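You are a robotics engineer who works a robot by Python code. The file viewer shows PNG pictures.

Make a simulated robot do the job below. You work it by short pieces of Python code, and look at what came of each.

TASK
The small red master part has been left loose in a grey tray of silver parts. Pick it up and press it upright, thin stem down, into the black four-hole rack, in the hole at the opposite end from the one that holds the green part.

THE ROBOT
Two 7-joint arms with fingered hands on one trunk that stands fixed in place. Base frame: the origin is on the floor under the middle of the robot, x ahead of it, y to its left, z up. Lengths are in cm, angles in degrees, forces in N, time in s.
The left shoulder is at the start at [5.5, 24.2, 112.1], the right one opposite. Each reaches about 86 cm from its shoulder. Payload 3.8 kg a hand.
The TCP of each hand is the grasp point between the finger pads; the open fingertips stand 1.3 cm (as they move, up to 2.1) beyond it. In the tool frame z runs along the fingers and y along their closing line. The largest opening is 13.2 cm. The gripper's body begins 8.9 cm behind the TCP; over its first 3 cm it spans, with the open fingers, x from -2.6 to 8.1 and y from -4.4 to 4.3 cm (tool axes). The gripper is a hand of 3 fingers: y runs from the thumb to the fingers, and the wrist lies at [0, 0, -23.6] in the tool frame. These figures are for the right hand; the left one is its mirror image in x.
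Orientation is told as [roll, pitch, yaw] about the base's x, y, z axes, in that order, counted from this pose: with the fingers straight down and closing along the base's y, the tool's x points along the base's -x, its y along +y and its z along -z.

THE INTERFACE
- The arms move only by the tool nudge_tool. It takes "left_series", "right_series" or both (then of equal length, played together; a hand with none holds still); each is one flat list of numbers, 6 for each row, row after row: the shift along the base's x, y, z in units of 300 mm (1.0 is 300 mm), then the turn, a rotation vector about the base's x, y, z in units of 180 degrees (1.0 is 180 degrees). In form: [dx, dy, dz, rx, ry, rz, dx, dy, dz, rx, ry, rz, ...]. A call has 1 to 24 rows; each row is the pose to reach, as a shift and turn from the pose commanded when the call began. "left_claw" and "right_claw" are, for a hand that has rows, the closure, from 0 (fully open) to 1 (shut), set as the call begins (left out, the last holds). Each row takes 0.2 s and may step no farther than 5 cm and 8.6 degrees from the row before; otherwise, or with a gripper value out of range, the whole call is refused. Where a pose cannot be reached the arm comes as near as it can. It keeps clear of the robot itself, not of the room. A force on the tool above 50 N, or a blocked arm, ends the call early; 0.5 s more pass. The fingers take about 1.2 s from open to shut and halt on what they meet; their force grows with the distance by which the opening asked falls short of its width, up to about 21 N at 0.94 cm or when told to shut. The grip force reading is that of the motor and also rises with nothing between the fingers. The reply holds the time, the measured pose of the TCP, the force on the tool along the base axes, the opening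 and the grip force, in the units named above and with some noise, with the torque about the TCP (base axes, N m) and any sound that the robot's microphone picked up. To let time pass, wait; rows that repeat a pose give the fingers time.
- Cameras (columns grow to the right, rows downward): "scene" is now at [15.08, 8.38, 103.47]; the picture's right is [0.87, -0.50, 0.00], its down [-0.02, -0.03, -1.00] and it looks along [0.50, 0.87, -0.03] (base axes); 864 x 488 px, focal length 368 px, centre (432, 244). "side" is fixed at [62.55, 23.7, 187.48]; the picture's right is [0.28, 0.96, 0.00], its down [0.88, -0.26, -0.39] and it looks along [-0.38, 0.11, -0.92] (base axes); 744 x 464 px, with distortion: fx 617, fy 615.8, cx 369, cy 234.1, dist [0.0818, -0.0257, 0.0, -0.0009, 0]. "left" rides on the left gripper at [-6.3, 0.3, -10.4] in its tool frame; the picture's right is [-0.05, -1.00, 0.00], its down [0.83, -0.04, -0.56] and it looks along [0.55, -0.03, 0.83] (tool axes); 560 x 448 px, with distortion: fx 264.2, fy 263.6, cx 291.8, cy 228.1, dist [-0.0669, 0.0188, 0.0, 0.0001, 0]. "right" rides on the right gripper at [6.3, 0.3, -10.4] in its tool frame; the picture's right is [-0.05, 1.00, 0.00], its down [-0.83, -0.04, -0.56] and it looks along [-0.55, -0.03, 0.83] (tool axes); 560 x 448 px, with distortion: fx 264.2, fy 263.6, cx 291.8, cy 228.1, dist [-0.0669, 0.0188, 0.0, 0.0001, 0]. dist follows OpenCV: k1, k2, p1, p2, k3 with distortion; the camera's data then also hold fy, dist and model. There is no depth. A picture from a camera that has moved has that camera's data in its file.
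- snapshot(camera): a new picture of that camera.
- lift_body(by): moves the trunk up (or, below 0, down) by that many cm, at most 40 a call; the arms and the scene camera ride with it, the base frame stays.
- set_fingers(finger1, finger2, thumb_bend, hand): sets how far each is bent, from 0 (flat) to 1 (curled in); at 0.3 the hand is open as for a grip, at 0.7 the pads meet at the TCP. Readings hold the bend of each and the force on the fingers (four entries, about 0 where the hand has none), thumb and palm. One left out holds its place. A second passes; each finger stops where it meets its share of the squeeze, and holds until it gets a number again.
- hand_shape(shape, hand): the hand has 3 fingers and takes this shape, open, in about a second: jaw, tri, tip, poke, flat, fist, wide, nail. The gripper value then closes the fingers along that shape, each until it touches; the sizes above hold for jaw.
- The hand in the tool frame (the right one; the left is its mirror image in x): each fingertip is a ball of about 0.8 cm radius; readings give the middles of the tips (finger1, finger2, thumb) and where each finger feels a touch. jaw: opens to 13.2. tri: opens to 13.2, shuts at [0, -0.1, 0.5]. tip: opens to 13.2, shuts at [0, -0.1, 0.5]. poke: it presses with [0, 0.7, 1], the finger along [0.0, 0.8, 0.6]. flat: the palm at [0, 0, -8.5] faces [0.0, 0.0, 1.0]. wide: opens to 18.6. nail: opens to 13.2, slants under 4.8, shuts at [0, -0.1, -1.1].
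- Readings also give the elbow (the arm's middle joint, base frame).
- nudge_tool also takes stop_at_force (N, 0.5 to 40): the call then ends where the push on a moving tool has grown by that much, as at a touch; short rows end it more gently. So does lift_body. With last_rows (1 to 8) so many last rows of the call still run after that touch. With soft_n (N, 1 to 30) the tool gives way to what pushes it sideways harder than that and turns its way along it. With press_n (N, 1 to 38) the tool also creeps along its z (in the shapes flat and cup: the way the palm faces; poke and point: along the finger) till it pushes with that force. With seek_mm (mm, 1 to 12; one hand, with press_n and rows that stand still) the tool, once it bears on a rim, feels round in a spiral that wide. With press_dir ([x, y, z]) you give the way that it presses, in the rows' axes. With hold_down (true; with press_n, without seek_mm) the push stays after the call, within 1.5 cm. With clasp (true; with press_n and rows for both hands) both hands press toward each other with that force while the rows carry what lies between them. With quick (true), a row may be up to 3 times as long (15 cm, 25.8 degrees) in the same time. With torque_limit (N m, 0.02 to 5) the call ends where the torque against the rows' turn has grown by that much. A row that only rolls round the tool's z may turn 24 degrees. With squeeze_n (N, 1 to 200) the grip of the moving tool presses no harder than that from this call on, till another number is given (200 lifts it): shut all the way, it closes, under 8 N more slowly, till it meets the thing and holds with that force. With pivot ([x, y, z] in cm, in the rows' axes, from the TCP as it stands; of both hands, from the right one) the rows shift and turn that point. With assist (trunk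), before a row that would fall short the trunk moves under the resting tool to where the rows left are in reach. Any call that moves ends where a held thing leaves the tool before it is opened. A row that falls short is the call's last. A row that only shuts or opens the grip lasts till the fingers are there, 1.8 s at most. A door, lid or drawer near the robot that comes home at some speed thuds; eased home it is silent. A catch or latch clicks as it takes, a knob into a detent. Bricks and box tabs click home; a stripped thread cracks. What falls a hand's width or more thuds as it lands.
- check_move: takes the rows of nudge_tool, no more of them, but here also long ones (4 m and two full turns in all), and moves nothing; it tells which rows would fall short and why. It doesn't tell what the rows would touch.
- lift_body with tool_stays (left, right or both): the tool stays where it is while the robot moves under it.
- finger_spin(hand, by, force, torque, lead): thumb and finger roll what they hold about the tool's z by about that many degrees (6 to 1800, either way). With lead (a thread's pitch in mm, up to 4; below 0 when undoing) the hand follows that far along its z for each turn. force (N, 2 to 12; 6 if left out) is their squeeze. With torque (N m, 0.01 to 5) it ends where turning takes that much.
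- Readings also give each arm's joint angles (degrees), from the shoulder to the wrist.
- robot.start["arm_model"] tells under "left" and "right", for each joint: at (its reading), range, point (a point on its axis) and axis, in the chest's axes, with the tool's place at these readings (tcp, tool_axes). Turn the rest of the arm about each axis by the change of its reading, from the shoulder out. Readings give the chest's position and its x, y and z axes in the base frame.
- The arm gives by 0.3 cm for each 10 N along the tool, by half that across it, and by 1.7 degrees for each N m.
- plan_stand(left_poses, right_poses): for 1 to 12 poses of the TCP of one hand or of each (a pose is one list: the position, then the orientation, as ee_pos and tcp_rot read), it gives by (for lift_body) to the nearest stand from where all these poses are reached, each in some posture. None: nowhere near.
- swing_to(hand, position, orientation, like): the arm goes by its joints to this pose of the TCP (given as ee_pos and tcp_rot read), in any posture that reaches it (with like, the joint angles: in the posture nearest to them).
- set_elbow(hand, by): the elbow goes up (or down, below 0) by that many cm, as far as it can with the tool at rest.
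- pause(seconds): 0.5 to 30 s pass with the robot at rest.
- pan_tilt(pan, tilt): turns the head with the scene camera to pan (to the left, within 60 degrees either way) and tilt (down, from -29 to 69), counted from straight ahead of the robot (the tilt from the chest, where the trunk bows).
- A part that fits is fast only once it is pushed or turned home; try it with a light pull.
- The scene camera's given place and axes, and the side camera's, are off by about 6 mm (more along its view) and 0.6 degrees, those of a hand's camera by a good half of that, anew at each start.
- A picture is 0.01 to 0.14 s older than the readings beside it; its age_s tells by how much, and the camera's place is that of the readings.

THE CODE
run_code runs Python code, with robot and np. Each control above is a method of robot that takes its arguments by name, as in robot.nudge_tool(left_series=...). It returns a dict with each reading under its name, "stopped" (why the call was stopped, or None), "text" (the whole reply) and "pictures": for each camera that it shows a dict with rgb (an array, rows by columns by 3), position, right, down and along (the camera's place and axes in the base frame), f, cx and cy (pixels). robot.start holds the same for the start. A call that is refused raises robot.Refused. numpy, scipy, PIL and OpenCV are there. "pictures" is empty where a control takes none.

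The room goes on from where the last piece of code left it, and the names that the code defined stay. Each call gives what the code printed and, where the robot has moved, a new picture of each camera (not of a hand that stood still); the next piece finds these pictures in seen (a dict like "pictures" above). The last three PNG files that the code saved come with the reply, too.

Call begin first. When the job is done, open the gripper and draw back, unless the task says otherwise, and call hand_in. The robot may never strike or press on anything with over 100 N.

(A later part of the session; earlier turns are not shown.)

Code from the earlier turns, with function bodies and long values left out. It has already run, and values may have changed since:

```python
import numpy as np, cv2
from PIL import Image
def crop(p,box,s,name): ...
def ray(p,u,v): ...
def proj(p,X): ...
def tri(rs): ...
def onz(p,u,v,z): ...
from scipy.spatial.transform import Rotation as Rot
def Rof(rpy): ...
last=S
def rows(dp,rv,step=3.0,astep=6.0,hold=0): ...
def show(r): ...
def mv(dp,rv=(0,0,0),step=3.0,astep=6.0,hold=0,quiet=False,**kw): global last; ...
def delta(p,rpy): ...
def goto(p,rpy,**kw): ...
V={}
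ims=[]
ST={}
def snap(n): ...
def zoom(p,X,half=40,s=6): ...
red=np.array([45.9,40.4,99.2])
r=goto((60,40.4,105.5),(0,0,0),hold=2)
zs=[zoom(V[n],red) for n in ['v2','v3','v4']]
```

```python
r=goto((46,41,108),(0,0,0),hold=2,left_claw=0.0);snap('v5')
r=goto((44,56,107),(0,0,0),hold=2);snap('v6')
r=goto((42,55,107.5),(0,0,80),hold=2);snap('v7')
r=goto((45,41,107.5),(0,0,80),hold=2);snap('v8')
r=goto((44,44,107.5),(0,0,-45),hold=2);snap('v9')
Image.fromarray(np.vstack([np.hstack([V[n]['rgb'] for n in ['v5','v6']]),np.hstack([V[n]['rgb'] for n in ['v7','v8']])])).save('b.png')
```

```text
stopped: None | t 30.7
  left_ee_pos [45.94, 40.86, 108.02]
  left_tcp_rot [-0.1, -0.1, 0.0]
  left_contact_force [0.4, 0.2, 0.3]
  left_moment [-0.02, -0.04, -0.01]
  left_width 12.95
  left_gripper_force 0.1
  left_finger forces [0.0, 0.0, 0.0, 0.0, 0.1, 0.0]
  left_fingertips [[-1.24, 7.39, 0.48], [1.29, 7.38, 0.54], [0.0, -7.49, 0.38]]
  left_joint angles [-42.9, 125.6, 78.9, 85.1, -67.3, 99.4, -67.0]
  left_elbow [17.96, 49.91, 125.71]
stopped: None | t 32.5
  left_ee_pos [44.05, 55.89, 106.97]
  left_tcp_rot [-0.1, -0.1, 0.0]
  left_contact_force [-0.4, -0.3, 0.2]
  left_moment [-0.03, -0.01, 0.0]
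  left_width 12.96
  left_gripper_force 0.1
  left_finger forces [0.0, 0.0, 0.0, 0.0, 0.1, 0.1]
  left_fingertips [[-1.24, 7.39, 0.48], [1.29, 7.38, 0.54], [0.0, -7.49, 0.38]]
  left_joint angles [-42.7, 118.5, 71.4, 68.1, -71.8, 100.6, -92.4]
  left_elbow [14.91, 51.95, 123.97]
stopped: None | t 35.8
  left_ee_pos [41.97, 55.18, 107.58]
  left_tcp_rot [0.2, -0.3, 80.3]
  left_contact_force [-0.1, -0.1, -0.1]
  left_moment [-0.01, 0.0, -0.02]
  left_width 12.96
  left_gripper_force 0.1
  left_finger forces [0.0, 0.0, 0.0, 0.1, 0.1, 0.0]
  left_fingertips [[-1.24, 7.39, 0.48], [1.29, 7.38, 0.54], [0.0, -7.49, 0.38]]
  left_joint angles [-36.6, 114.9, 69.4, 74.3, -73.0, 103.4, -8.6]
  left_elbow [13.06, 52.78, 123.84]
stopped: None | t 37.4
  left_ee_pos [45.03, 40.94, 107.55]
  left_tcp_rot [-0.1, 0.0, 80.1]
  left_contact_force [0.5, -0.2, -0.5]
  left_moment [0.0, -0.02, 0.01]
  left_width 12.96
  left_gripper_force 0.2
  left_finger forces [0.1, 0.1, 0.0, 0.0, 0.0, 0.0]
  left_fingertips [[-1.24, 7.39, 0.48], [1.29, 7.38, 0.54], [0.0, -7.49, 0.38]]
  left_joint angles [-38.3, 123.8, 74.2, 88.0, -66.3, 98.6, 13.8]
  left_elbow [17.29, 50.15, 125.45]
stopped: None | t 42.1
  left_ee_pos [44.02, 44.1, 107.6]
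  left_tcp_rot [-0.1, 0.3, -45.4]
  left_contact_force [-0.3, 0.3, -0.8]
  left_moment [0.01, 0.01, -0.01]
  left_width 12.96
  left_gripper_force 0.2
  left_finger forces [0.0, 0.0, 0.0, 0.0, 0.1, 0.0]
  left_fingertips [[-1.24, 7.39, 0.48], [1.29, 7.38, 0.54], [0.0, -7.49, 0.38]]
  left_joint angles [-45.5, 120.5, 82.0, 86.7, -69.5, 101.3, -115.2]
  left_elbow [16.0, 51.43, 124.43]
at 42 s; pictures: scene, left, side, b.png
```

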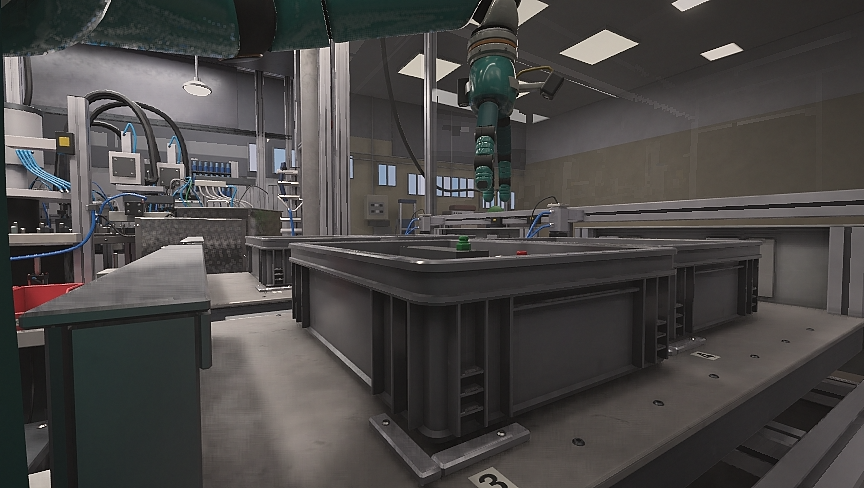

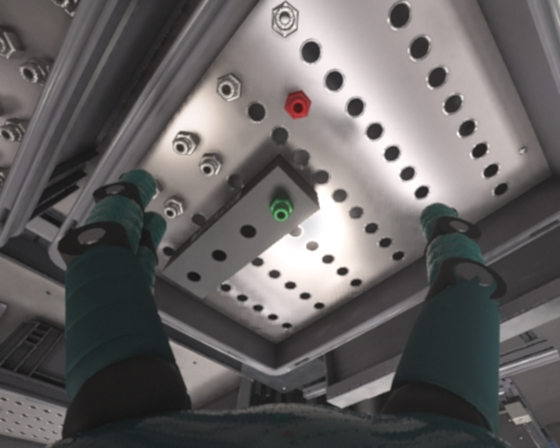

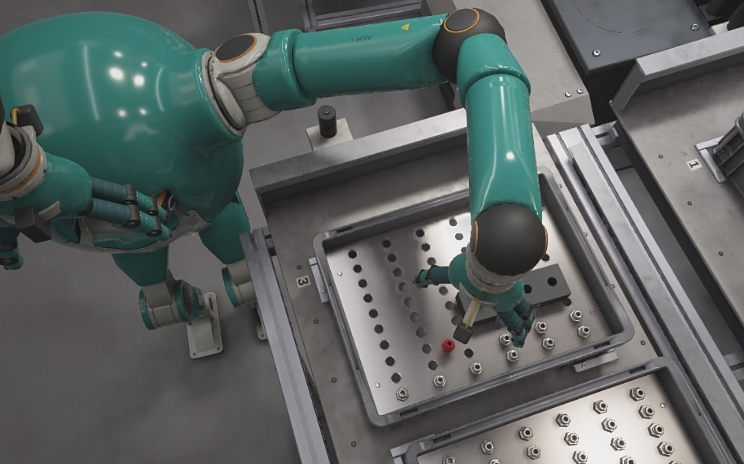

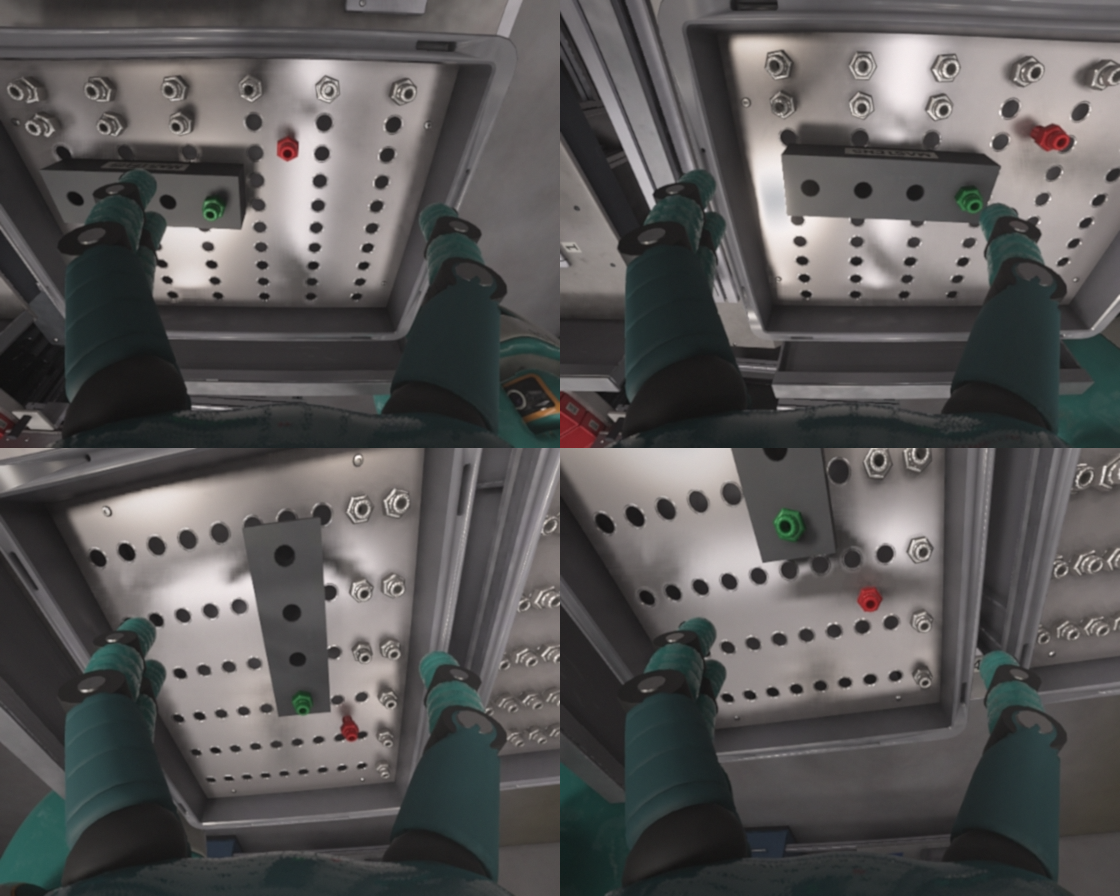

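```python
from scipy import ndimage as ndi
from scipy.optimize import least_squares
def darkc(p,u,v,rad=7):
    g=p['rgb'].astype(float).max(2)
    s=8;x0=int(round(u))-rad-5;y0=int(round(v))-rad-5;n=2*(rad+5)+1
    if x0<0 or y0<0 or x0+n>g.shape[1] or y0+n>g.shape[0]: return None
    w=cv2.resize(g[y0:y0+n,x0:x0+n],None,fx=s,fy=s,interpolation=cv2.INTER_CUBIC)
    yy,xx=np.mgrid[:n*s,:n*s];X=x0+(xx+.5)/s-.5;Y=y0+(yy+.5)/s-.5
    d=np.hypot(X-u,Y-v)
    m=d<2.5; i=np.argmin(np.where(m,w,1e9)); lo=w.flat[i]
    hi=np.percentile(w[(d<rad+2)],80)
    lab,_=ndi.label(w<(lo+hi)/2);b=lab==lab.flat[i]
    if d[b].max()>rad+4.5: return None
    return X[b].mean(),Y[b].mean(),np.sqrt(b.sum()/np.pi)/s
obs={
'red':dict(v1=(315,159),v2=(281,175),v3=(278.5,261),v4=(279.5,280),v5=(287.5,154),v6=(499,142),v7=(351,288),v8=(310,156),v9=(298,107)),
'green':dict(v1=(259,201.5),v3=(212,311),v4=(215,326),v5=(210,214.5),v6=(415,208),v7=(303,262),v8=(225,77),v9=(282,215)),
'h2':dict(v1=(225.5,193),v3=(175,294),v4=(179,309),v5=(168,202),v6=(355,192),v7=(297,211),v9=(248,232)),
'h3':dict(v1=(190.5,192),v6=(303,190),v7=(291,165),v9=(219,256)),
'h4':dict(v2=(59,219),v5=(75,199),v6=(250,188),v7=(284,107),v9=(193,277)),
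}
O=[]
for k,d in obs.items():
    for n,uv in d.items():
        c=darkc(V[n],*uv,rad=4 if k in('red','green') else 10)
        print(k,n,uv,None if c is None else np.round(c,2))
        if c: O.append((k,n,c[0],c[1]))
X0={}
for k in obs:
    X0[k],e=tri([ray(V[n],u,v) for kk,n,u,v in O if kk==k]);print(k,X0[k],np.array(e))
for uv in [(320,140),(318,172),(316,201),(314,227),(394,142),(388,173),(246,139),(254,247),(258,300)]:
    print(uv,onz(V['v2'],*uv,97))
```

```text
red v1 (315, 159) [314.51 158.98   2.64]
red v2 (281, 175) [280.71 175.17   4.03]
red v3 (278.5, 261) [278.   261.55   2.84]
red v4 (279.5, 280) [279.26 279.99   2.58]
red v5 (287.5, 154) [287.01 153.36   3.83]
red v6 (499, 142) [500.83 142.1    3.88]
red v7 (351, 288) [351.21 290.17   2.32]
red v8 (310, 156) [309.96 155.7    3.85]
red v9 (298, 107) [297.66 107.38   4.31]
green v1 (259, 201.5) [258.54 202.1    2.2 ]
green v3 (212, 311) [211.69 310.18   2.28]
green v4 (215, 326) [213.5  326.04   3.03]
green v5 (210, 214.5) [209.64 214.44   3.48]
green v6 (415, 208) [414.32 206.1    3.73]
green v7 (303, 262) [302.25 262.49   2.99]
green v8 (225, 77) [224.9  78.    4.8]
green v9 (282, 215) [280.54 214.8    3.68]
h2 v1 (225.5, 193) [225.18 193.14   5.6 ]
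h2 v3 (175, 294) [174.68 293.12   5.74]
h2 v4 (179, 309) [178.96 308.34   5.33]
h2 v5 (168, 202) [167.52 201.52   7.61]
h2 v6 (355, 192) [354.7  192.27   8.36]
h2 v7 (297, 211) [297.17 210.99   7.7 ]
h2 v9 (248, 232) [247.64 230.91   7.22]
h3 v1 (190.5, 192) [190.33 191.87   5.56]
h3 v6 (303, 190) [302.62 189.85   8.58]
h3 v7 (291, 165) [291.26 164.45   8.84]
h3 v9 (219, 256) [218.67 255.11   6.39]
h4 v2 (59, 219) [ 57.59 219.81   7.45]
h4 v5 (75, 199) [ 74.9  198.12   7.32]
h4 v6 (250, 188) [249.92 187.59   8.73]
h4 v7 (284, 107) [284.12 107.21   9.94]
h4 v9 (193, 277) [193.29 276.22   5.68]
red [46.22 41.16 99.48] [0.11 0.09 0.1  0.15 0.03 0.28 0.2  0.3  0.19]
green [ 41.8   46.89 101.3 ] [0.13 0.07 0.12 0.08 0.27 0.15 0.37 0.15]
h2 [41.76 50.89 99.48] [0.1  0.06 0.12 0.12 0.22 0.22 0.13]
h3 [41.8  54.85 99.72] [0.06 0.22 0.15 0.04]
h4 [41.75 58.73 99.57] [0.12 0.13 0.25 0.15 0.12]
(320, 140) [48.01 38.39 97.  ]
(318, 172) [45.53 38.28 97.  ]
(316, 201) [42.98 38.18 97.  ]
(314, 227) [40.38 38.09 97.  ]
(394, 142) [48.2  32.91 97.  ]
(388, 173) [45.77 32.77 97.  ]
(246, 139) [47.81 43.79 97.  ]
(254, 247) [37.86 43.46 97.  ]
(258, 300) [30.52 43.24 97.  ]
at 42 s; pictures: none, as the robot has not moved
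```

```python
# plate holes: initial from v2/v5, then matched in the other views
Xp={}
for j,y in enumerate([32.9,38.35,43.8]):
    for i in range(8):
        Xp[f'p{j}_{i}']=np.array([48.0-2.52*i,y,96.9])
O2=[]
for k,X in Xp.items():
    for n in V:
        u,v=proj(V[n],X)[0]
        if not(20<u<540 and 20<v<400): continue
        c=darkc(V[n],u,v,rad=10)
        if c is None: continue
        dist=np.linalg.norm(X-V[n]['position'])
        rexp=0.68*264/dist
        col=V[n]['rgb'][int(round(c[1])),int(round(c[0]))].astype(int)
        if 0.7*rexp<c[2]<1.3*rexp and np.hypot(c[0]-u,c[1]-v)<6 and col.max()-col.min()<12: O2.append((k,n,c[0],c[1]))
from collections import Counter
cnt=Counter(o[0] for o in O2)
O2=[o for o in O2 if cnt[o[0]]>=4]
OA=O+O2
keys=sorted(set(o[0] for o in OA));print(len(OA),len(keys))
def corr(p,c):
    M=np.stack([p['right'],p['down'],p['along']],1)
    U,_,Vt=np.linalg.svd(M);M=U@Vt
    M2=M@Rot.from_rotvec(c[3:6],degrees=True).as_matrix()
    q=dict(p);q['position']=p['position']+M@c[:3];q['right'],q['down'],q['along']=M2.T
    return q
def res(x):
    c=x[:6];Q={n:corr(V[n],c) for n in V};out=[]
    for k,n,u,v in OA:
        i=keys.index(k);out+=list(proj(Q[n],x[6+3*i:9+3*i])[0]-(u,v))
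    return np.array(out+list(c[:3]/0.4*0.5)+list(c[3:]/0.4*0.5))
x0=np.concatenate([np.zeros(6)]+[X0[k] if k in X0 else Xp[k] for k in keys])
sol=least_squares(res,x0,loss='soft_l1',f_scale=0.5)
C=sol.x[:6];print('cam corr',C,'rms',np.sqrt(np.mean(sol.fun[:-6]**2)),'med',np.median(abs(sol.fun[:-6])))
XS={k:sol.x[6+3*i:9+3*i] for i,k in enumerate(keys)}
for k in keys: print(k,XS[k])
rr=sol.fun[:-6].reshape(-1,2)
for n in V: 
    m=[o[1]==n for o in OA];print(n,sum(m),np.median(rr[m],0))
```

```text
148 23
cam corr [-0.04 -0.23 -0.26  0.16  0.3   0.01] rms 0.40872861186512977 med 0.24341062301968464
green [ 41.92  46.9  101.03]
h2 [41.91 50.9  99.19]
h3 [41.89 54.92 99.22]
h4 [41.87 58.91 99.18]
p0_0 [48.43 32.53 96.25]
p0_1 [45.89 32.44 96.28]
p0_2 [43.34 32.34 96.23]
p0_3 [40.87 32.28 96.31]
p0_4 [38.32 32.17 96.3 ]
p1_0 [48.2  38.21 96.21]
p1_1 [45.65 38.11 96.24]
p1_2 [43.12 38.01 96.23]
p1_3 [40.56 37.9  96.21]
p1_4 [38.02 37.8  96.27]
p1_5 [35.48 37.73 96.3 ]
p1_6 [32.95 37.63 96.31]
p1_7 [30.45 37.57 96.33]
p2_0 [47.98 43.91 96.23]
p2_4 [37.81 43.51 96.27]
p2_5 [35.25 43.43 96.25]
p2_6 [32.7  43.34 96.25]
p2_7 [30.16 43.25 96.27]
red [46.44 41.09 99.21]
v1 22 [ 0.   -0.01]
v2 16 [-0.05 -0.55]
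v3 20 [0.46 0.02]
v4 10 [-0.31  0.42]
v5 22 [0.03 0.52]
v6 12 [0.31 0.64]
v7 19 [-0.02 -0.57]
v8 10 [0.03 0.24]
v9 17 [-0.38 -0.24]
at 42 s; pictures: none, as the robot has not moved
```

```python
def partpts(q):
    x,y,z0,rs,hs,af,hh,rt,ht,ang=q
    t=np.linspace(0,2*np.pi,32,endpoint=False)
    def cyl(r,a,b,t=t): return np.array([[x+r*np.cos(k),y+r*np.sin(k),z] for z in (a,b) for k in t])
    th=np.radians(ang)+np.arange(6)*np.pi/3
    return [cyl(rs,z0,z0+hs),cyl(af/np.sqrt(3),z0+hs,z0+hh,th),cyl(rt,z0+hh,z0+ht)]
def redness(rgb):
    a=rgb.astype(float);return (a[...,0]-(a[...,1]+a[...,2])/2)/(a.sum(2)/3+25)
def overlay(p,parts,X,half=25,s=10):
    im,(u0,v0)=zoom(p,X,half,s);im=im.copy()
    for pts in parts:
        uv=((proj(p,pts)-(u0,v0)+.5)*s-.5).astype(np.int32);n=len(uv)//2
        cv2.polylines(im,[uv[:n],uv[n:]],True,(0,255,255),1,cv2.LINE_AA)
    return im
q=[46.44,41.09,96.25,0.5,1.2,1.7,2.0,0.65,3.0,-2]
ims=[overlay(corr(V[n],C),partpts(q),(46.44,41.09,98),22,8) for n in ['v2','v3','v4','v6','v7','v8','v9','v5']]
Image.fromarray(np.vstack([np.hstack(ims[:4]),np.hstack(ims[4:])])).save('a.png')
ims=[zoom(corr(V[n],C),(46.44,41.09,98),22,8)[0] for n in ['v2','v3','v4','v6','v7','v8','v9','v5']]
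Image.fromarray(np.vstack([np.hstack(ims[:4]),np.hstack(ims[4:])])).save('b.png')
```

```text
at 42 s; pictures: a.png, b.png
```

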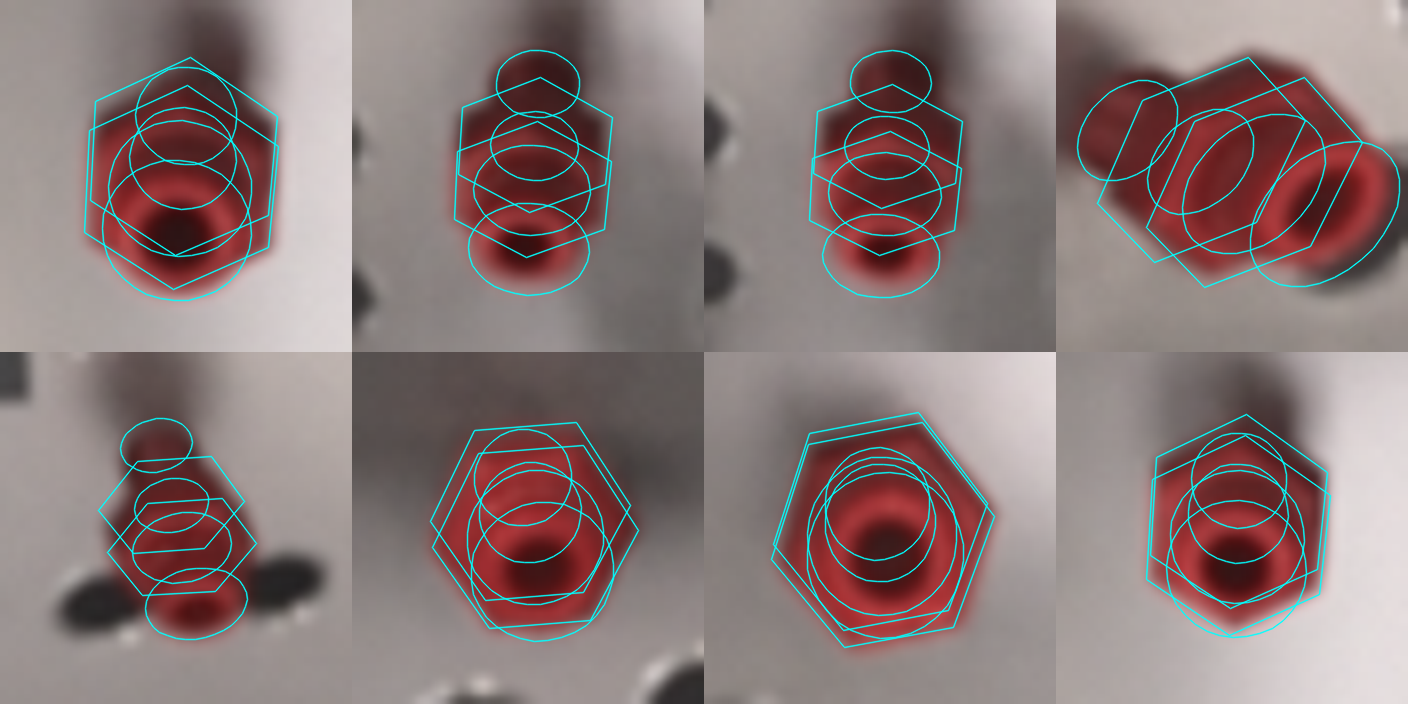

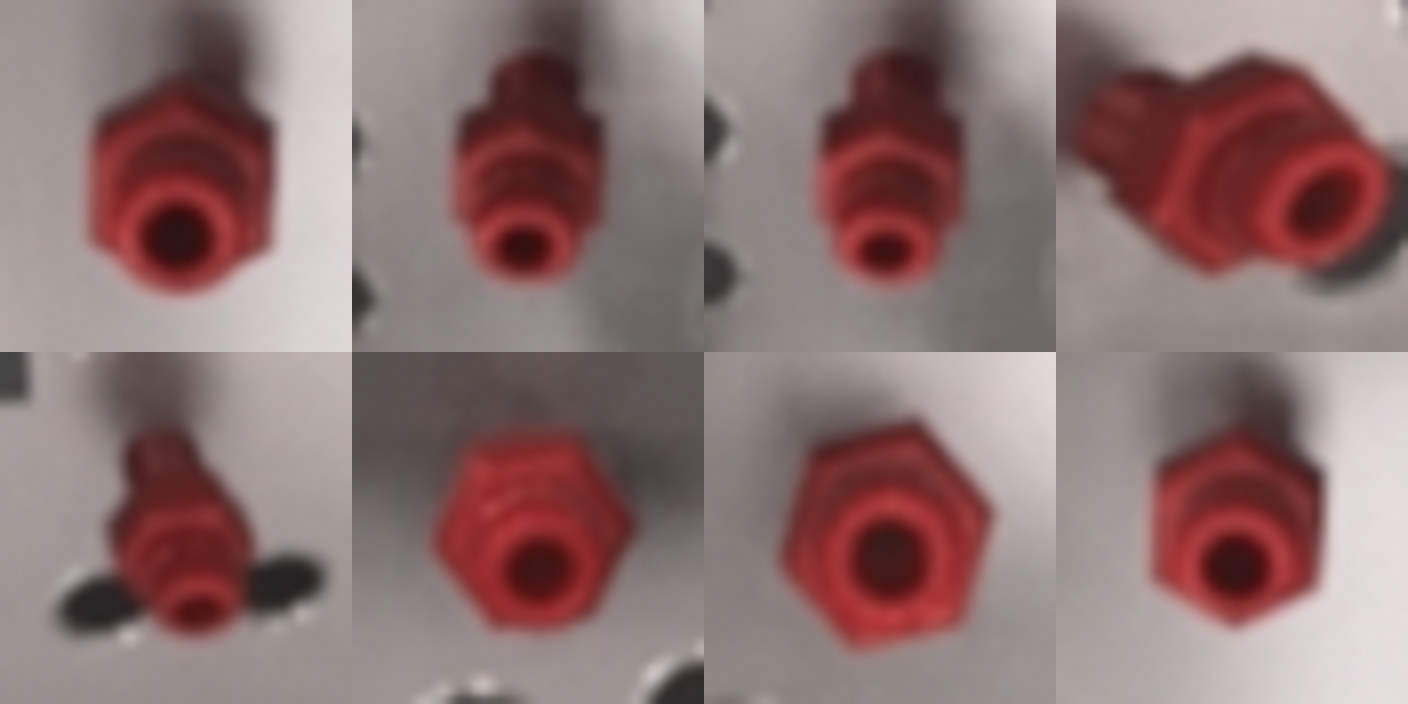

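```python
print(last['trunk travel left (down, up)'])
last=robot.lift_body(by=6.0);show(last);print(last['trunk travel left (down, up)'],last['chest position'],last['chest axes'],last['right_ee_pos'])
for p,r in [((46.3,41,98.5),(0,0,-60)),((42,59,101),(0,0,-60)),((42,59,101),(0,0,0)),((42,59,106),(0,0,0))]:
    dp,rv=delta(p,r)
    print(p,r,robot.check_move(left_series=rows(dp,rv,4,8))['text'])
```

```text
[-42.0, 6.2]
stopped: None | t 44.0
  left_ee_pos [44.14, 44.07, 113.35]
  left_tcp_rot [0.1, 0.2, -45.4]
  left_contact_force [0.0, 0.1, -0.1]
  left_moment [-0.01, -0.02, 0.02]
  left_width 12.96
  left_gripper_force 0.0
  left_finger forces [0.0, 0.0, 0.1, 0.0, 0.0, 0.0]
  left_fingertips [[-1.24, 7.39, 0.48], [1.29, 7.38, 0.54], [0.0, -7.49, 0.38]]
  left_joint angles [-33.7, 139.4, 35.5, 76.2, -47.8, 84.6, -128.9]
  left_elbow [14.19, 45.14, 138.03]
[-48.0, 0.2] [-1.58, -0.07, 118.3] [[0.9915, 0.0, -0.1298], [0.0, 1.0, -0.0001], [0.1298, 0.0001, 0.9915]] [30.36, 3.31, 132.98]
(46.3, 41, 98.5) (0, 0, -60) every row is in reach
left fingertips at the last pose, as now bent (base frame): [[53.2, 43.7, 98.2], [52.0, 45.7, 98.2], [39.7, 37.2, 98.3]]
(42, 59, 101) (0, 0, -60) every row is in reach
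left fingertips at the last pose, as now bent (base frame): [[48.9, 61.7, 100.7], [47.7, 63.7, 100.7], [35.4, 55.2, 100.8]]
(42, 59, 101) (0, 0, 0) every row is in reach
left fingertips at the last pose, as now bent (base frame): [[43.0, 66.4, 100.7], [40.6, 66.4, 100.7], [41.9, 51.5, 100.8]]
(42, 59, 106) (0, 0, 0) every row is in reach
left fingertips at the last pose, as now bent (base frame): [[43.0, 66.4, 105.7], [40.6, 66.4, 105.7], [41.9, 51.5, 105.8]]
at 44 s; pictures: scene, right, left, side
```

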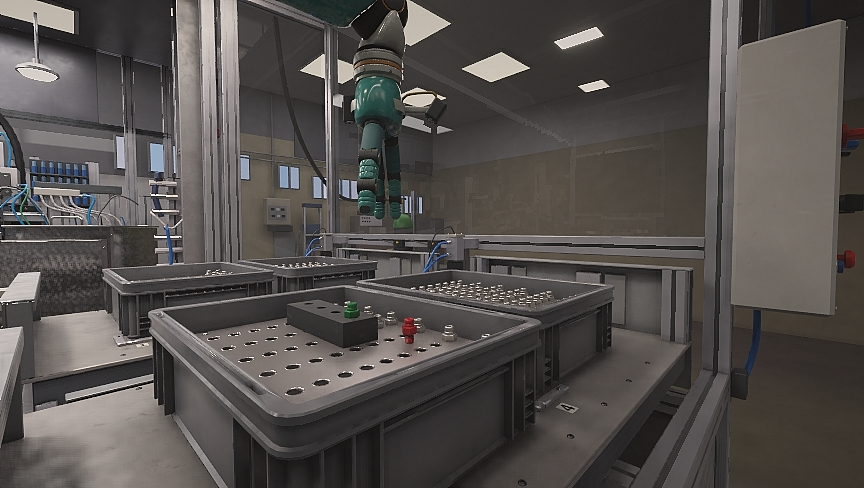

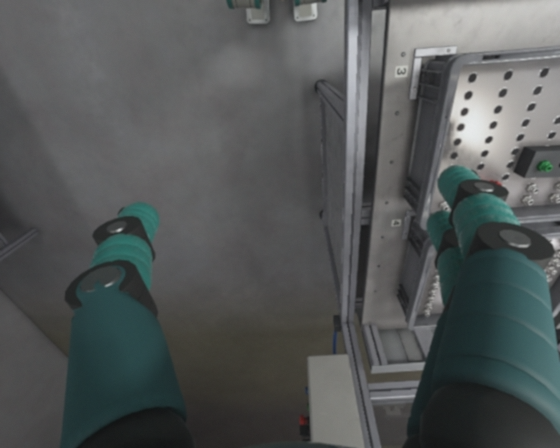

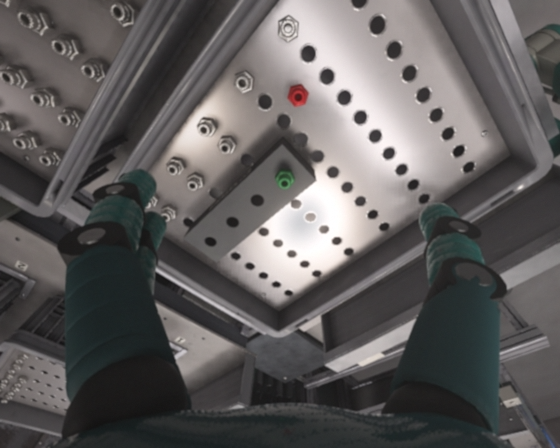

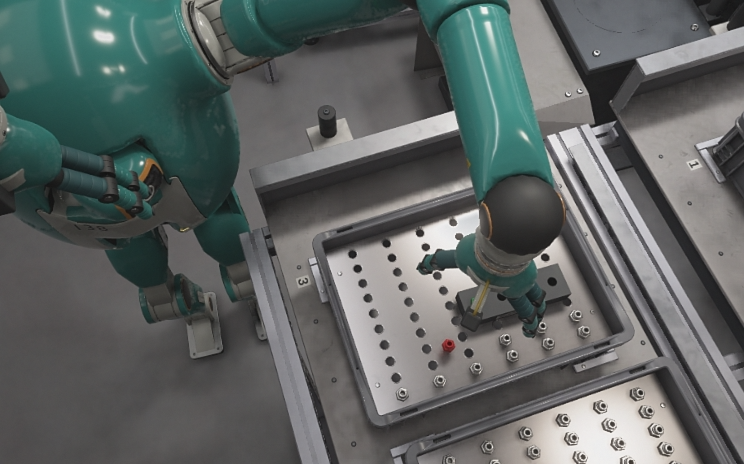

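```python
r=goto((46.27,40.99,106),(0,0,-60),hold=2,left_claw=0.77,quiet=True)
r=goto((46.27,40.99,102),(0,0,-60),step=1.0,hold=3)
def look(tag,X,extra=None):
    p=snap(tag);sc=robot.snapshot(camera='scene')['pictures']['scene'];SC[tag]=sc
    a=zoom(corr(p,C),X,70,5)[0];b=zoom(sc,X,50,7)[0]
    Image.fromarray(np.hstack([a,b])).save('a.png')
    return p,sc
SC={}
p,sc=look('h1',(46.44,41.09,99))
pc=corr(p,C);u,v=proj(pc,XS['red'])[0];c=darkc(p,u,v,5);print((u,v),c,onz(pc,c[0],c[1],99.21))
Rm=Rof(last['left_tcp_rot'])
tips=np.array(last['left_ee_pos'])+np.array(last['left_fingertips'])@Rm.T
print(tips,proj(pc,tips))
im=cv2.resize(p['rgb'],None,fx=2,fy=2,interpolation=cv2.INTER_CUBIC)
for t in tips:
    uv=proj(pc,t)[0];d=(t-pc['position'])@pc['along']
    cv2.circle(im,(int(uv[0]*2+.5),int(uv[1]*2+.5)),int(2*264*0.8/d),(255,255,0),1,cv2.LINE_AA)
Image.fromarray(im).save('b.png')
```

```text
stopped: None | t 47.4
  left_ee_pos [46.43, 40.91, 102.08]
  left_tcp_rot [-0.1, 0.0, -59.9]
  left_contact_force [-0.1, 0.2, 0.8]
  left_moment [-0.02, -0.03, 0.0]
  left_width 3.01
  left_gripper_force 0.1
  left_finger forces [0.0, 0.1, 0.1, 0.0, 0.1, 0.1]
  left_fingertips [[-1.14, 2.3, 0.58], [1.17, 2.32, 0.59], [0.09, -2.46, 0.39]]
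  left_joint angles [-47.5, 142.8, 38.8, 82.4, -49.3, 68.1, -138.0]
  left_elbow [17.81, 44.85, 135.14]
(np.float64(286.09999335473776), np.float64(196.63621858617472)) (np.float64(285.2963433757841), np.float64(197.21776991066338), np.float64(5.115277838270559)) [46.45 41.15 99.21]
[[ 48.99  41.08 101.5 ]
 [ 47.85  43.09 101.49]
 [ 44.26  39.75 101.69]] [[238.63 191.93]
 [240.89 233.  ]
 [338.33 221.2 ]]
at 47 s; pictures: scene, left, side, a.png, b.png
```

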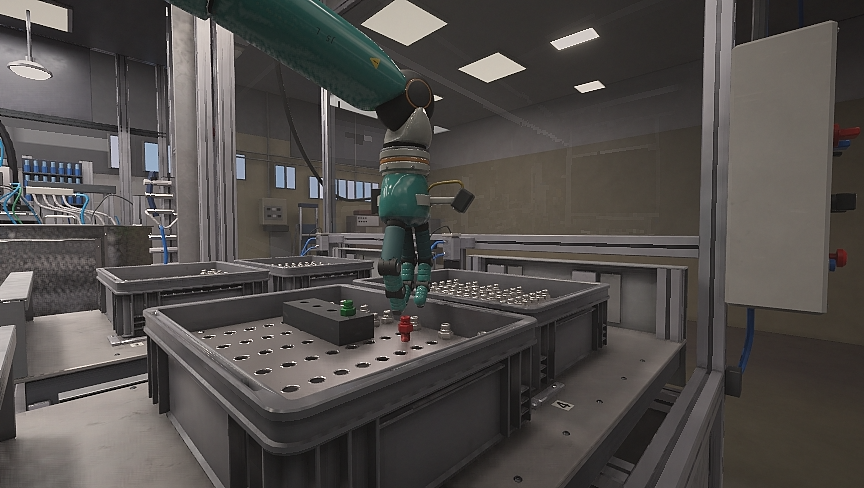

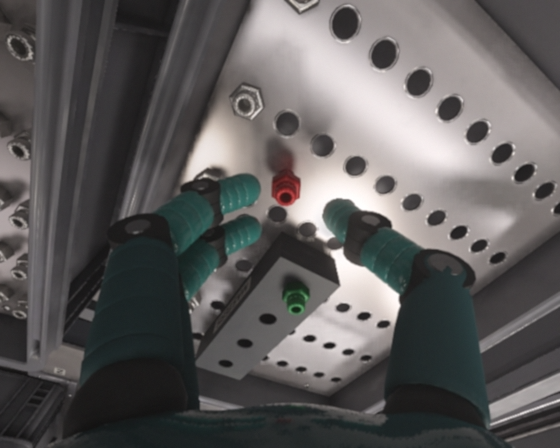

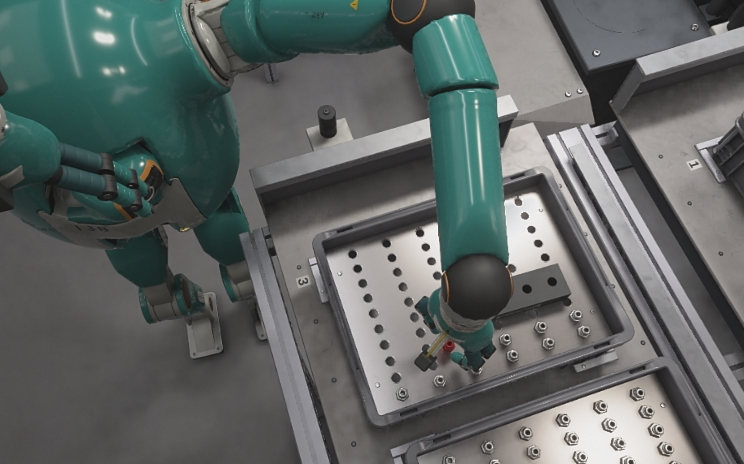

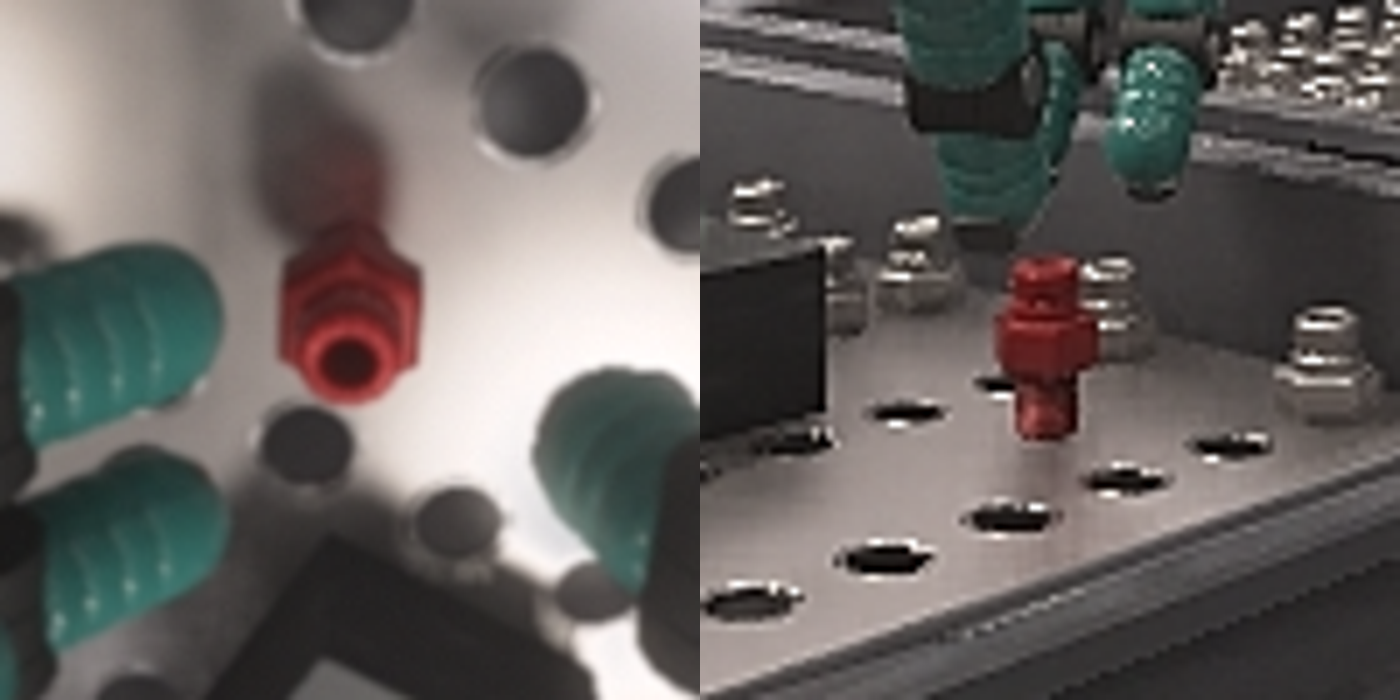

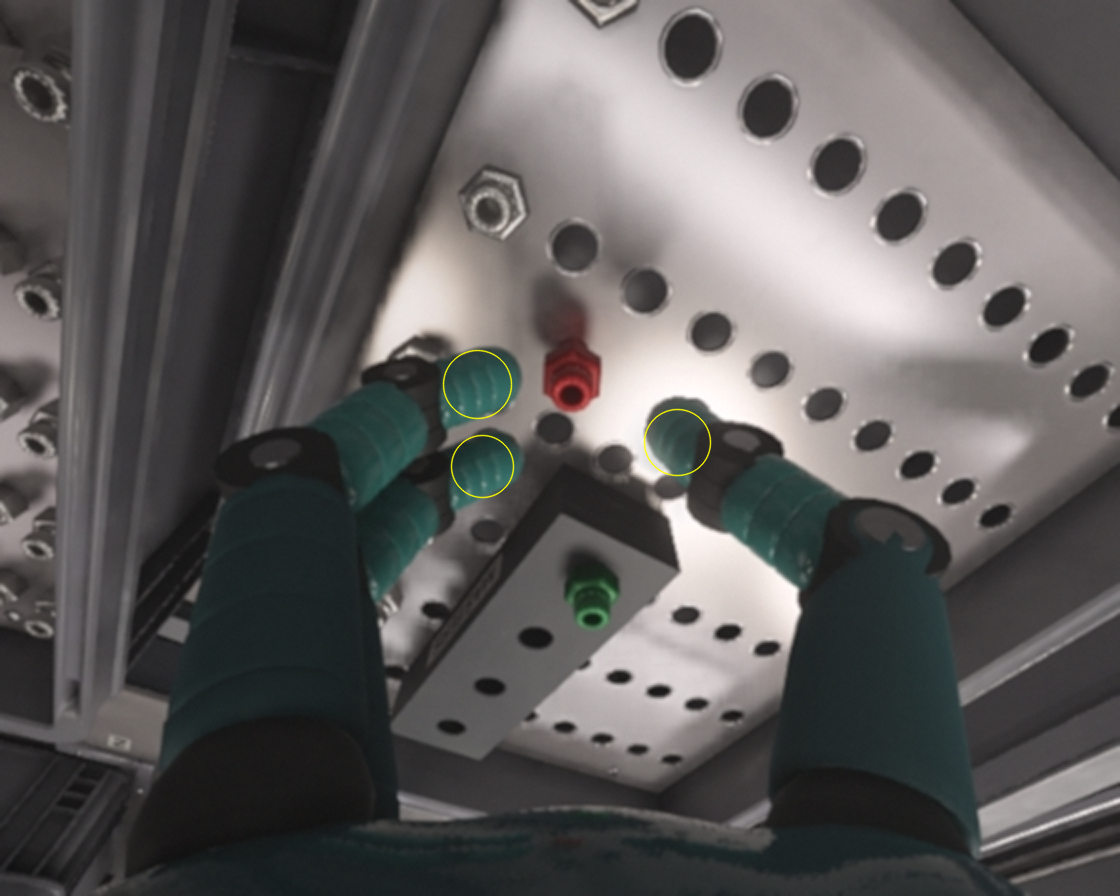

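```python
r=goto((46.28,41.02,100.3),(0,0,-60),step=0.6,hold=2,stop_at_force=3)
r=goto((46.28,41.02,98.7),(0,0,-60),step=0.5,hold=3,stop_at_force=3)
p,sc=look('h2',(46.44,41.09,98.4))
pc=corr(p,C);u,v=proj(pc,XS['red'])[0];c=darkc(p,u,v,6);print((u,v),c,onz(pc,c[0],c[1],99.21))
Rm=Rof(last['left_tcp_rot'])
print('red top in tool',Rm.T@(onz(pc,c[0],c[1],99.21)-last['left_ee_pos']))
```

```text
stopped: None | t 48.8
  left_ee_pos [45.96, 41.03, 100.31]
  left_tcp_rot [-0.1, 0.0, -59.9]
  left_contact_force [-0.5, -0.6, -0.7]
  left_moment [0.02, 0.01, 0.02]
  left_width 3.01
  left_gripper_force 0.1
  left_finger forces [0.0, 0.0, 0.1, 0.1, 0.1, 0.0]
  left_fingertips [[-1.14, 2.3, 0.58], [1.17, 2.32, 0.59], [0.09, -2.46, 0.39]]
  left_joint angles [-49.2, 142.9, 38.4, 83.5, -49.8, 65.5, -137.8]
  left_elbow [18.37, 44.59, 134.57]
stopped: None | t 50.4
  left_ee_pos [46.59, 40.91, 98.62]
  left_tcp_rot [-0.1, 0.0, -59.9]
  left_contact_force [-0.5, 0.8, 0.4]
  left_moment [0.0, -0.04, 0.01]
  left_width 3.01
  left_gripper_force 0.1
  left_finger forces [0.0, 0.1, 0.0, 0.0, 0.1, 0.1]
  left_fingertips [[-1.14, 2.3, 0.58], [1.17, 2.32, 0.59], [0.09, -2.46, 0.39]]
  left_joint angles [-51.8, 144.2, 38.6, 82.5, -49.3, 63.3, -138.2]
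  left_elbow [19.02, 44.07, 134.07]
(np.float64(288.78578298431387), np.float64(234.47824810773494)) (np.float64(289.07213524854745), np.float64(232.56367817947063), np.float64(6.206486108919466)) [46.48 41.   99.21]
red top in tool [ 0.13 -0.05 -0.59]
at 50 s; pictures: scene, left, side, a.png
```

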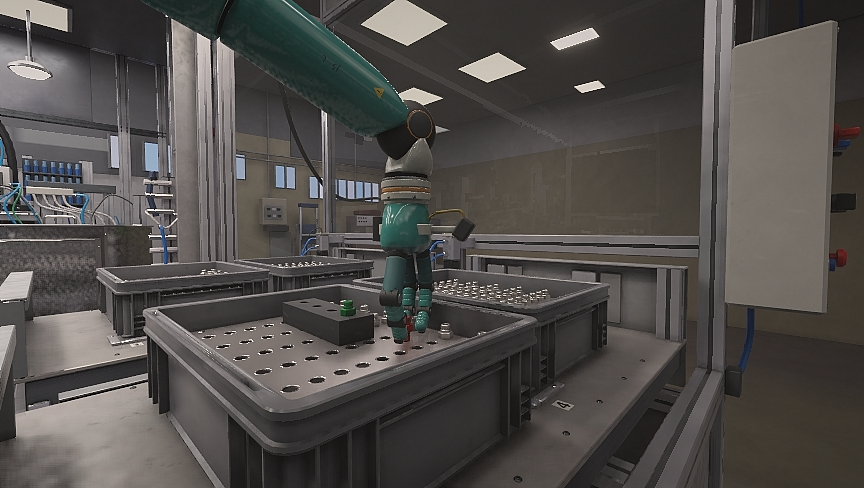

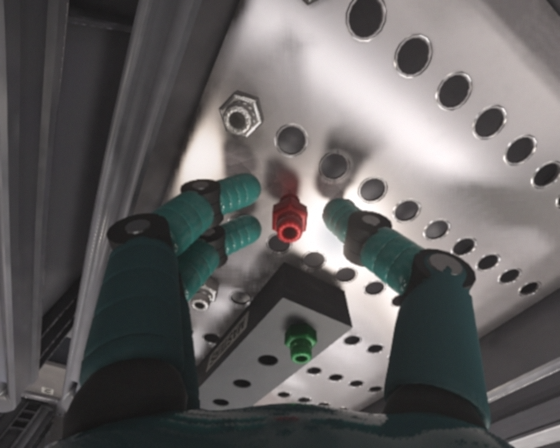

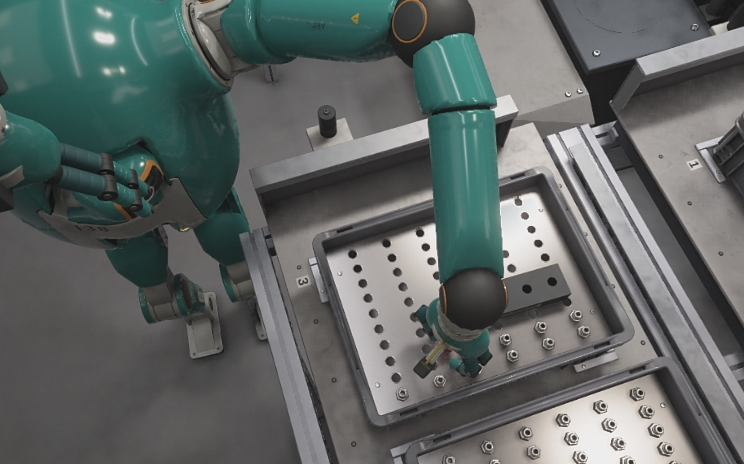

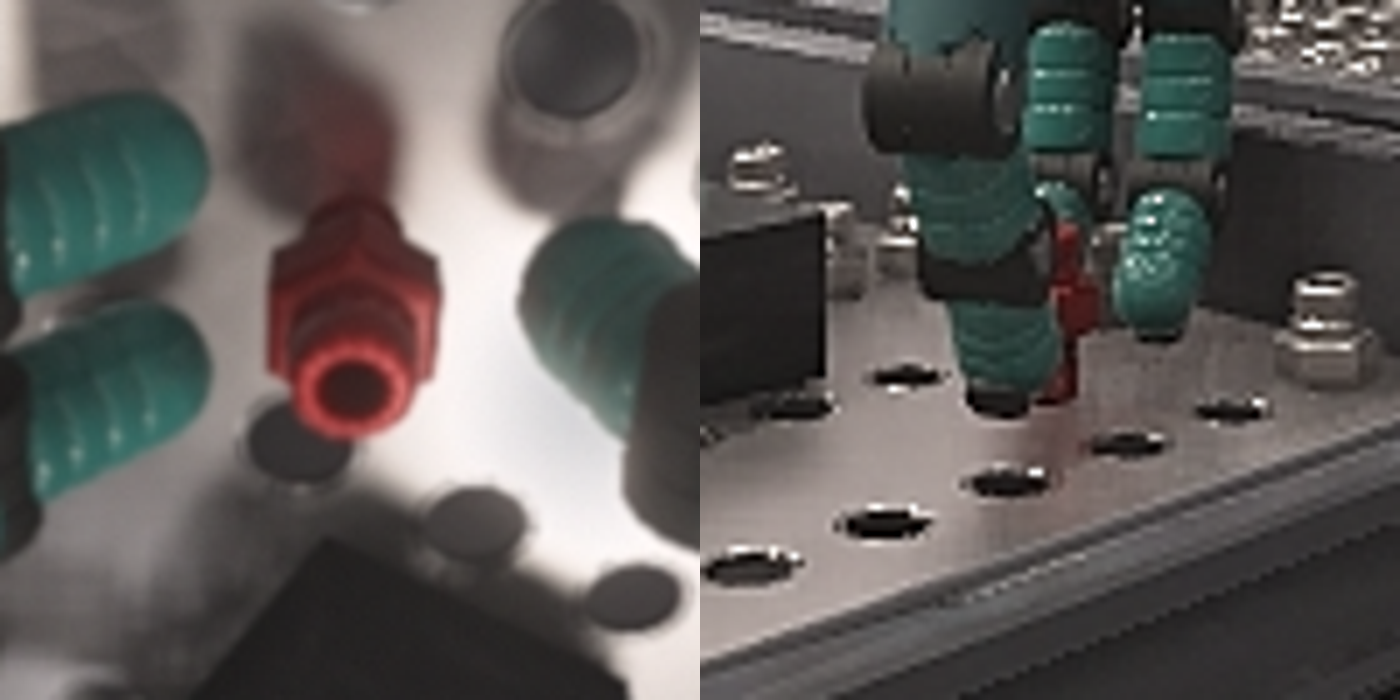

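```python
def redtool(tag,z=99.21):
    p,sc=look(tag,(46.44,41.09,98.4))
    pc=corr(p,C);u,v=proj(pc,XS['red'])[0];c=darkc(p,u,v,6);X=onz(pc,c[0],c[1],z)
    Rm=Rof(last['left_tcp_rot'])
    print('px',np.round(c,2),'world',X,'tool',Rm.T@(X-last['left_ee_pos']))
for i in range(2):
    last=robot.pause(seconds=0.5);print(last['left_ee_pos'])
r=mv((-0.18,0.06,0),hold=4)
redtool('h3')
```

```text
[46.59, 40.92, 98.63]
[46.59, 40.92, 98.63]
stopped: None | t 52.4
  left_ee_pos [46.2, 41.04, 98.8]
  left_tcp_rot [0.0, 0.0, -59.9]
  left_contact_force [0.1, -0.6, 0.2]
  left_moment [-0.02, -0.01, 0.0]
  left_width 3.01
  left_gripper_force 0.1
  left_finger forces [0.0, 0.1, 0.1, 0.0, 0.0, 0.0]
  left_fingertips [[-1.14, 2.3, 0.58], [1.17, 2.32, 0.59], [0.09, -2.46, 0.39]]
  left_joint angles [-51.4, 143.8, 38.3, 83.1, -49.5, 63.2, -138.1]
  left_elbow [19.28, 44.56, 134.24]
Traceback (most recent call last):
  File "code14", line 10, in <module>
    redtool('h3')
    ~~~~~~~^^^^^^
  File "code14", line 4, in redtool
    pc=corr(p,C);u,v=proj(pc,XS['red'])[0];c=darkc(p,u,v,6);X=onz(pc,c[0],c[1],z)
                                                                     ~^^^
TypeError: 'NoneType' object is not subscriptable
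at 52 s; pictures: scene, side, a.png
```

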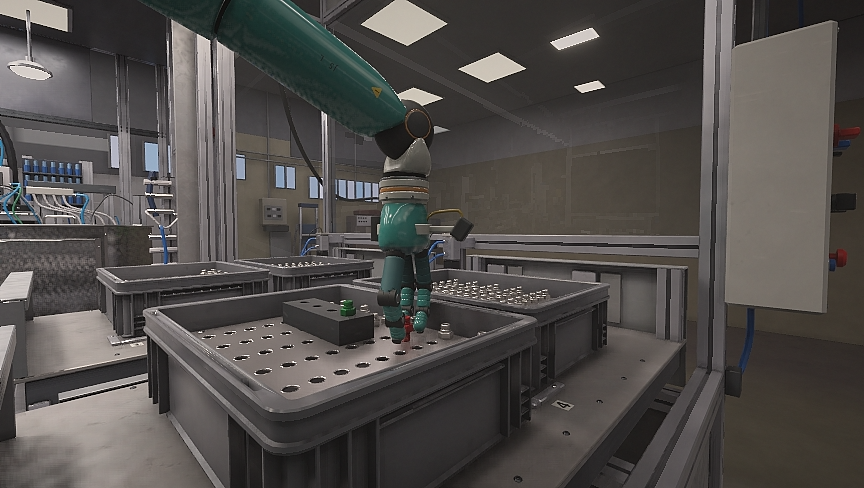

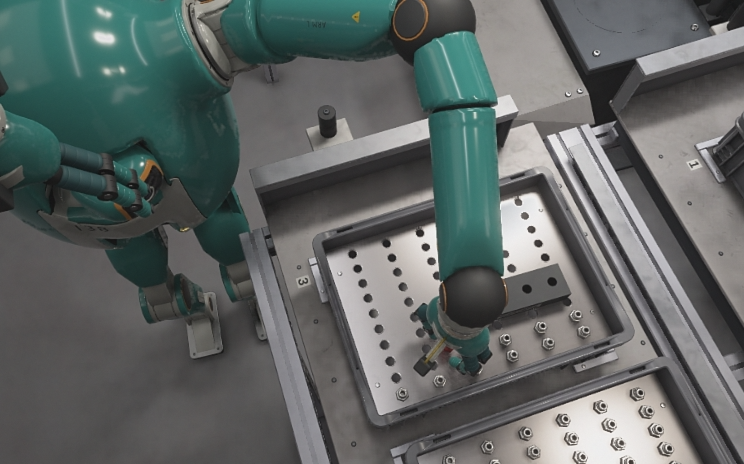

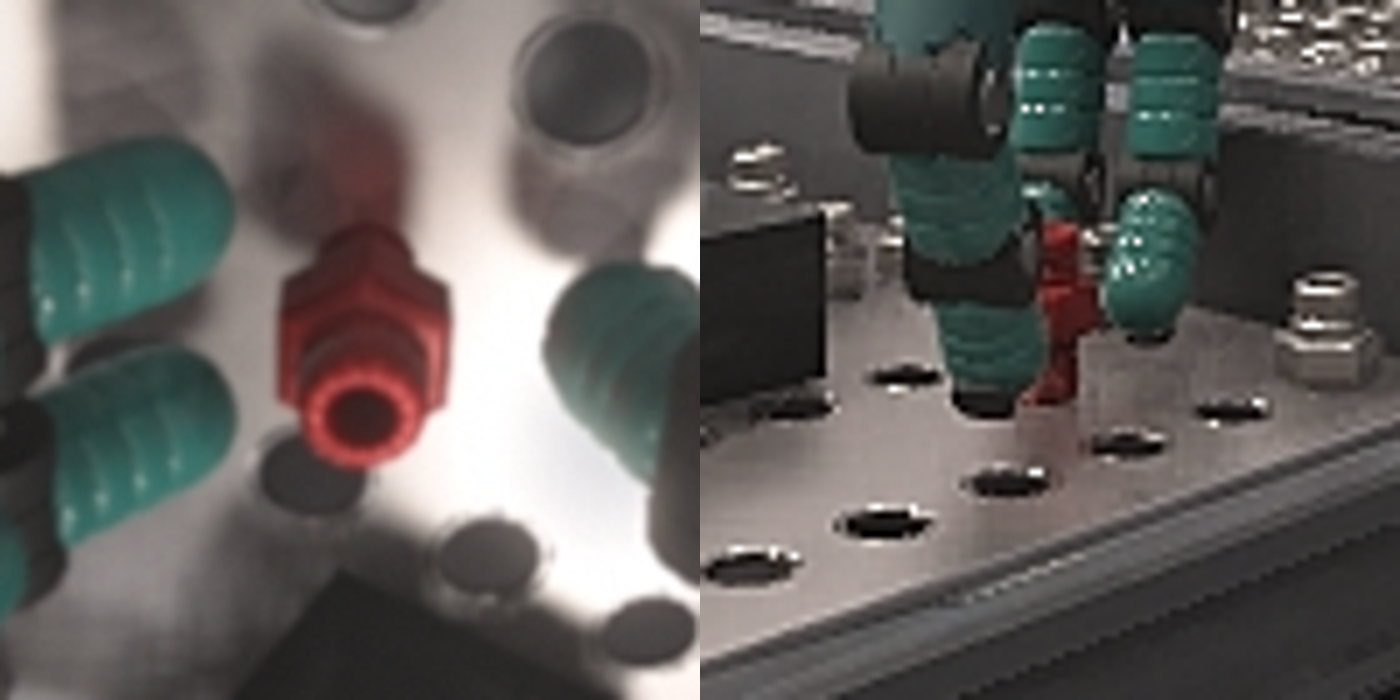

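```python
r=mv((0,0,0),hold=3,left_claw=0.83,squeeze_n=5,quiet=True);print(r['left_width'],r['left_finger forces'],r['left_fingertips'])
p1=snap('g0')
r=mv((0,0,0),hold=6,left_claw=1.0,squeeze_n=5)
print(r['text'])
p,sc=look('g1',(46.44,41.09,98.4))
```

```text
2.43 [0.1, 0.0, 0.0, 0.0, 0.0, 0.2] [[-1.26, 1.94, 0.53], [1.23, 1.84, 0.51], [0.05, -2.04, 0.38]]
stopped: None | t 56.4
  left_ee_pos [46.2, 41.04, 98.79]
  left_tcp_rot [-0.1, 0.0, -59.9]
  left_contact_force [0.3, 0.5, -0.6]
  left_moment [0.02, -0.03, 0.01]
  left_width 0.87
  left_gripper_force 3.4
  left_finger forces [1.5, 2.1, 0.1, 0.0, 3.1, 0.0]
  left_fingertips [[-1.19, 0.76, 0.5], [1.24, 1.28, 0.52], [-0.02, -1.54, 0.44]]
  left_joint angles [-51.4, 143.8, 38.4, 83.1, -49.5, 63.3, -138.1]
  left_elbow [19.28, 44.56, 134.24]
clock: 56.4
left_ee_pos: [46.2, 41.04, 98.79]
left_tcp_rot: [-0.1, 0.0, -59.9]
left_contact_force: [0.3, 0.5, -0.6]
left_mean force: [0.12, -0.03, 0.05]
left_moment: [0.02, -0.03, 0.01]
left_width: 0.87
left_gripper_force: 3.4
left_shape: jaw
left_bend: [0.7, 0.67, 0.66]
left_finger forces: [1.5, 2.1, 0.1, 0.0, 3.1, 0.0]
left_fingertips: [[-1.19, 0.76, 0.5], [1.24, 1.28, 0.52], [-0.02, -1.54, 0.44]]
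left_touch: [[-0.63, 0.46, 0.57], [0.75, 0.89, 0.5], [0.03, -0.85, 0.4]]
left_joint angles: [-51.4, 143.8, 38.4, 83.1, -49.5, 63.3, -138.1]
left_elbow: [19.28, 44.56, 134.24]
right_ee_pos: [30.29, 3.31, 133.01]
right_tcp_rot: [0.1, -0.1, -0.1]
right_contact_force: [-0.4, 0.6, 0.3]
right_mean force: [0.04, 0.05, -0.01]
right_moment: [-0.02, -0.01, 0.01]
right_width: 13.17
right_gripper_force: 0.1
right_shape: jaw
right_bend: [0.3, 0.3, 0.3]
right_finger forces: [0.0, 0.0, 0.0, 0.1, 0.1, 0.0]
right_fingertips: [[1.17, 7.43, 0.46], [-1.22, 7.38, 0.47], [-0.03, -7.59, 0.37]]
right_joint angles: [135.4, 33.7, -59.4, 76.1, 127.2, -115.5, -2.3]
right_elbow: [26.93, -22.88, 141.93]
left joints allow a turn about the tool's z of: [40.0, -310.0]
trunk travel left (down, up): [-48.0, 0.2]
chest position: [-1.4, -0.04, 118.08]
chest axes: [[0.9901, 0.0, -0.1401], [0.0, 1.0, 0.0], [0.1401, 0.0, 0.9901]]
head pan, tilt: [45.8, 1.9]
at 56 s; pictures: scene, left, side, a.png
```

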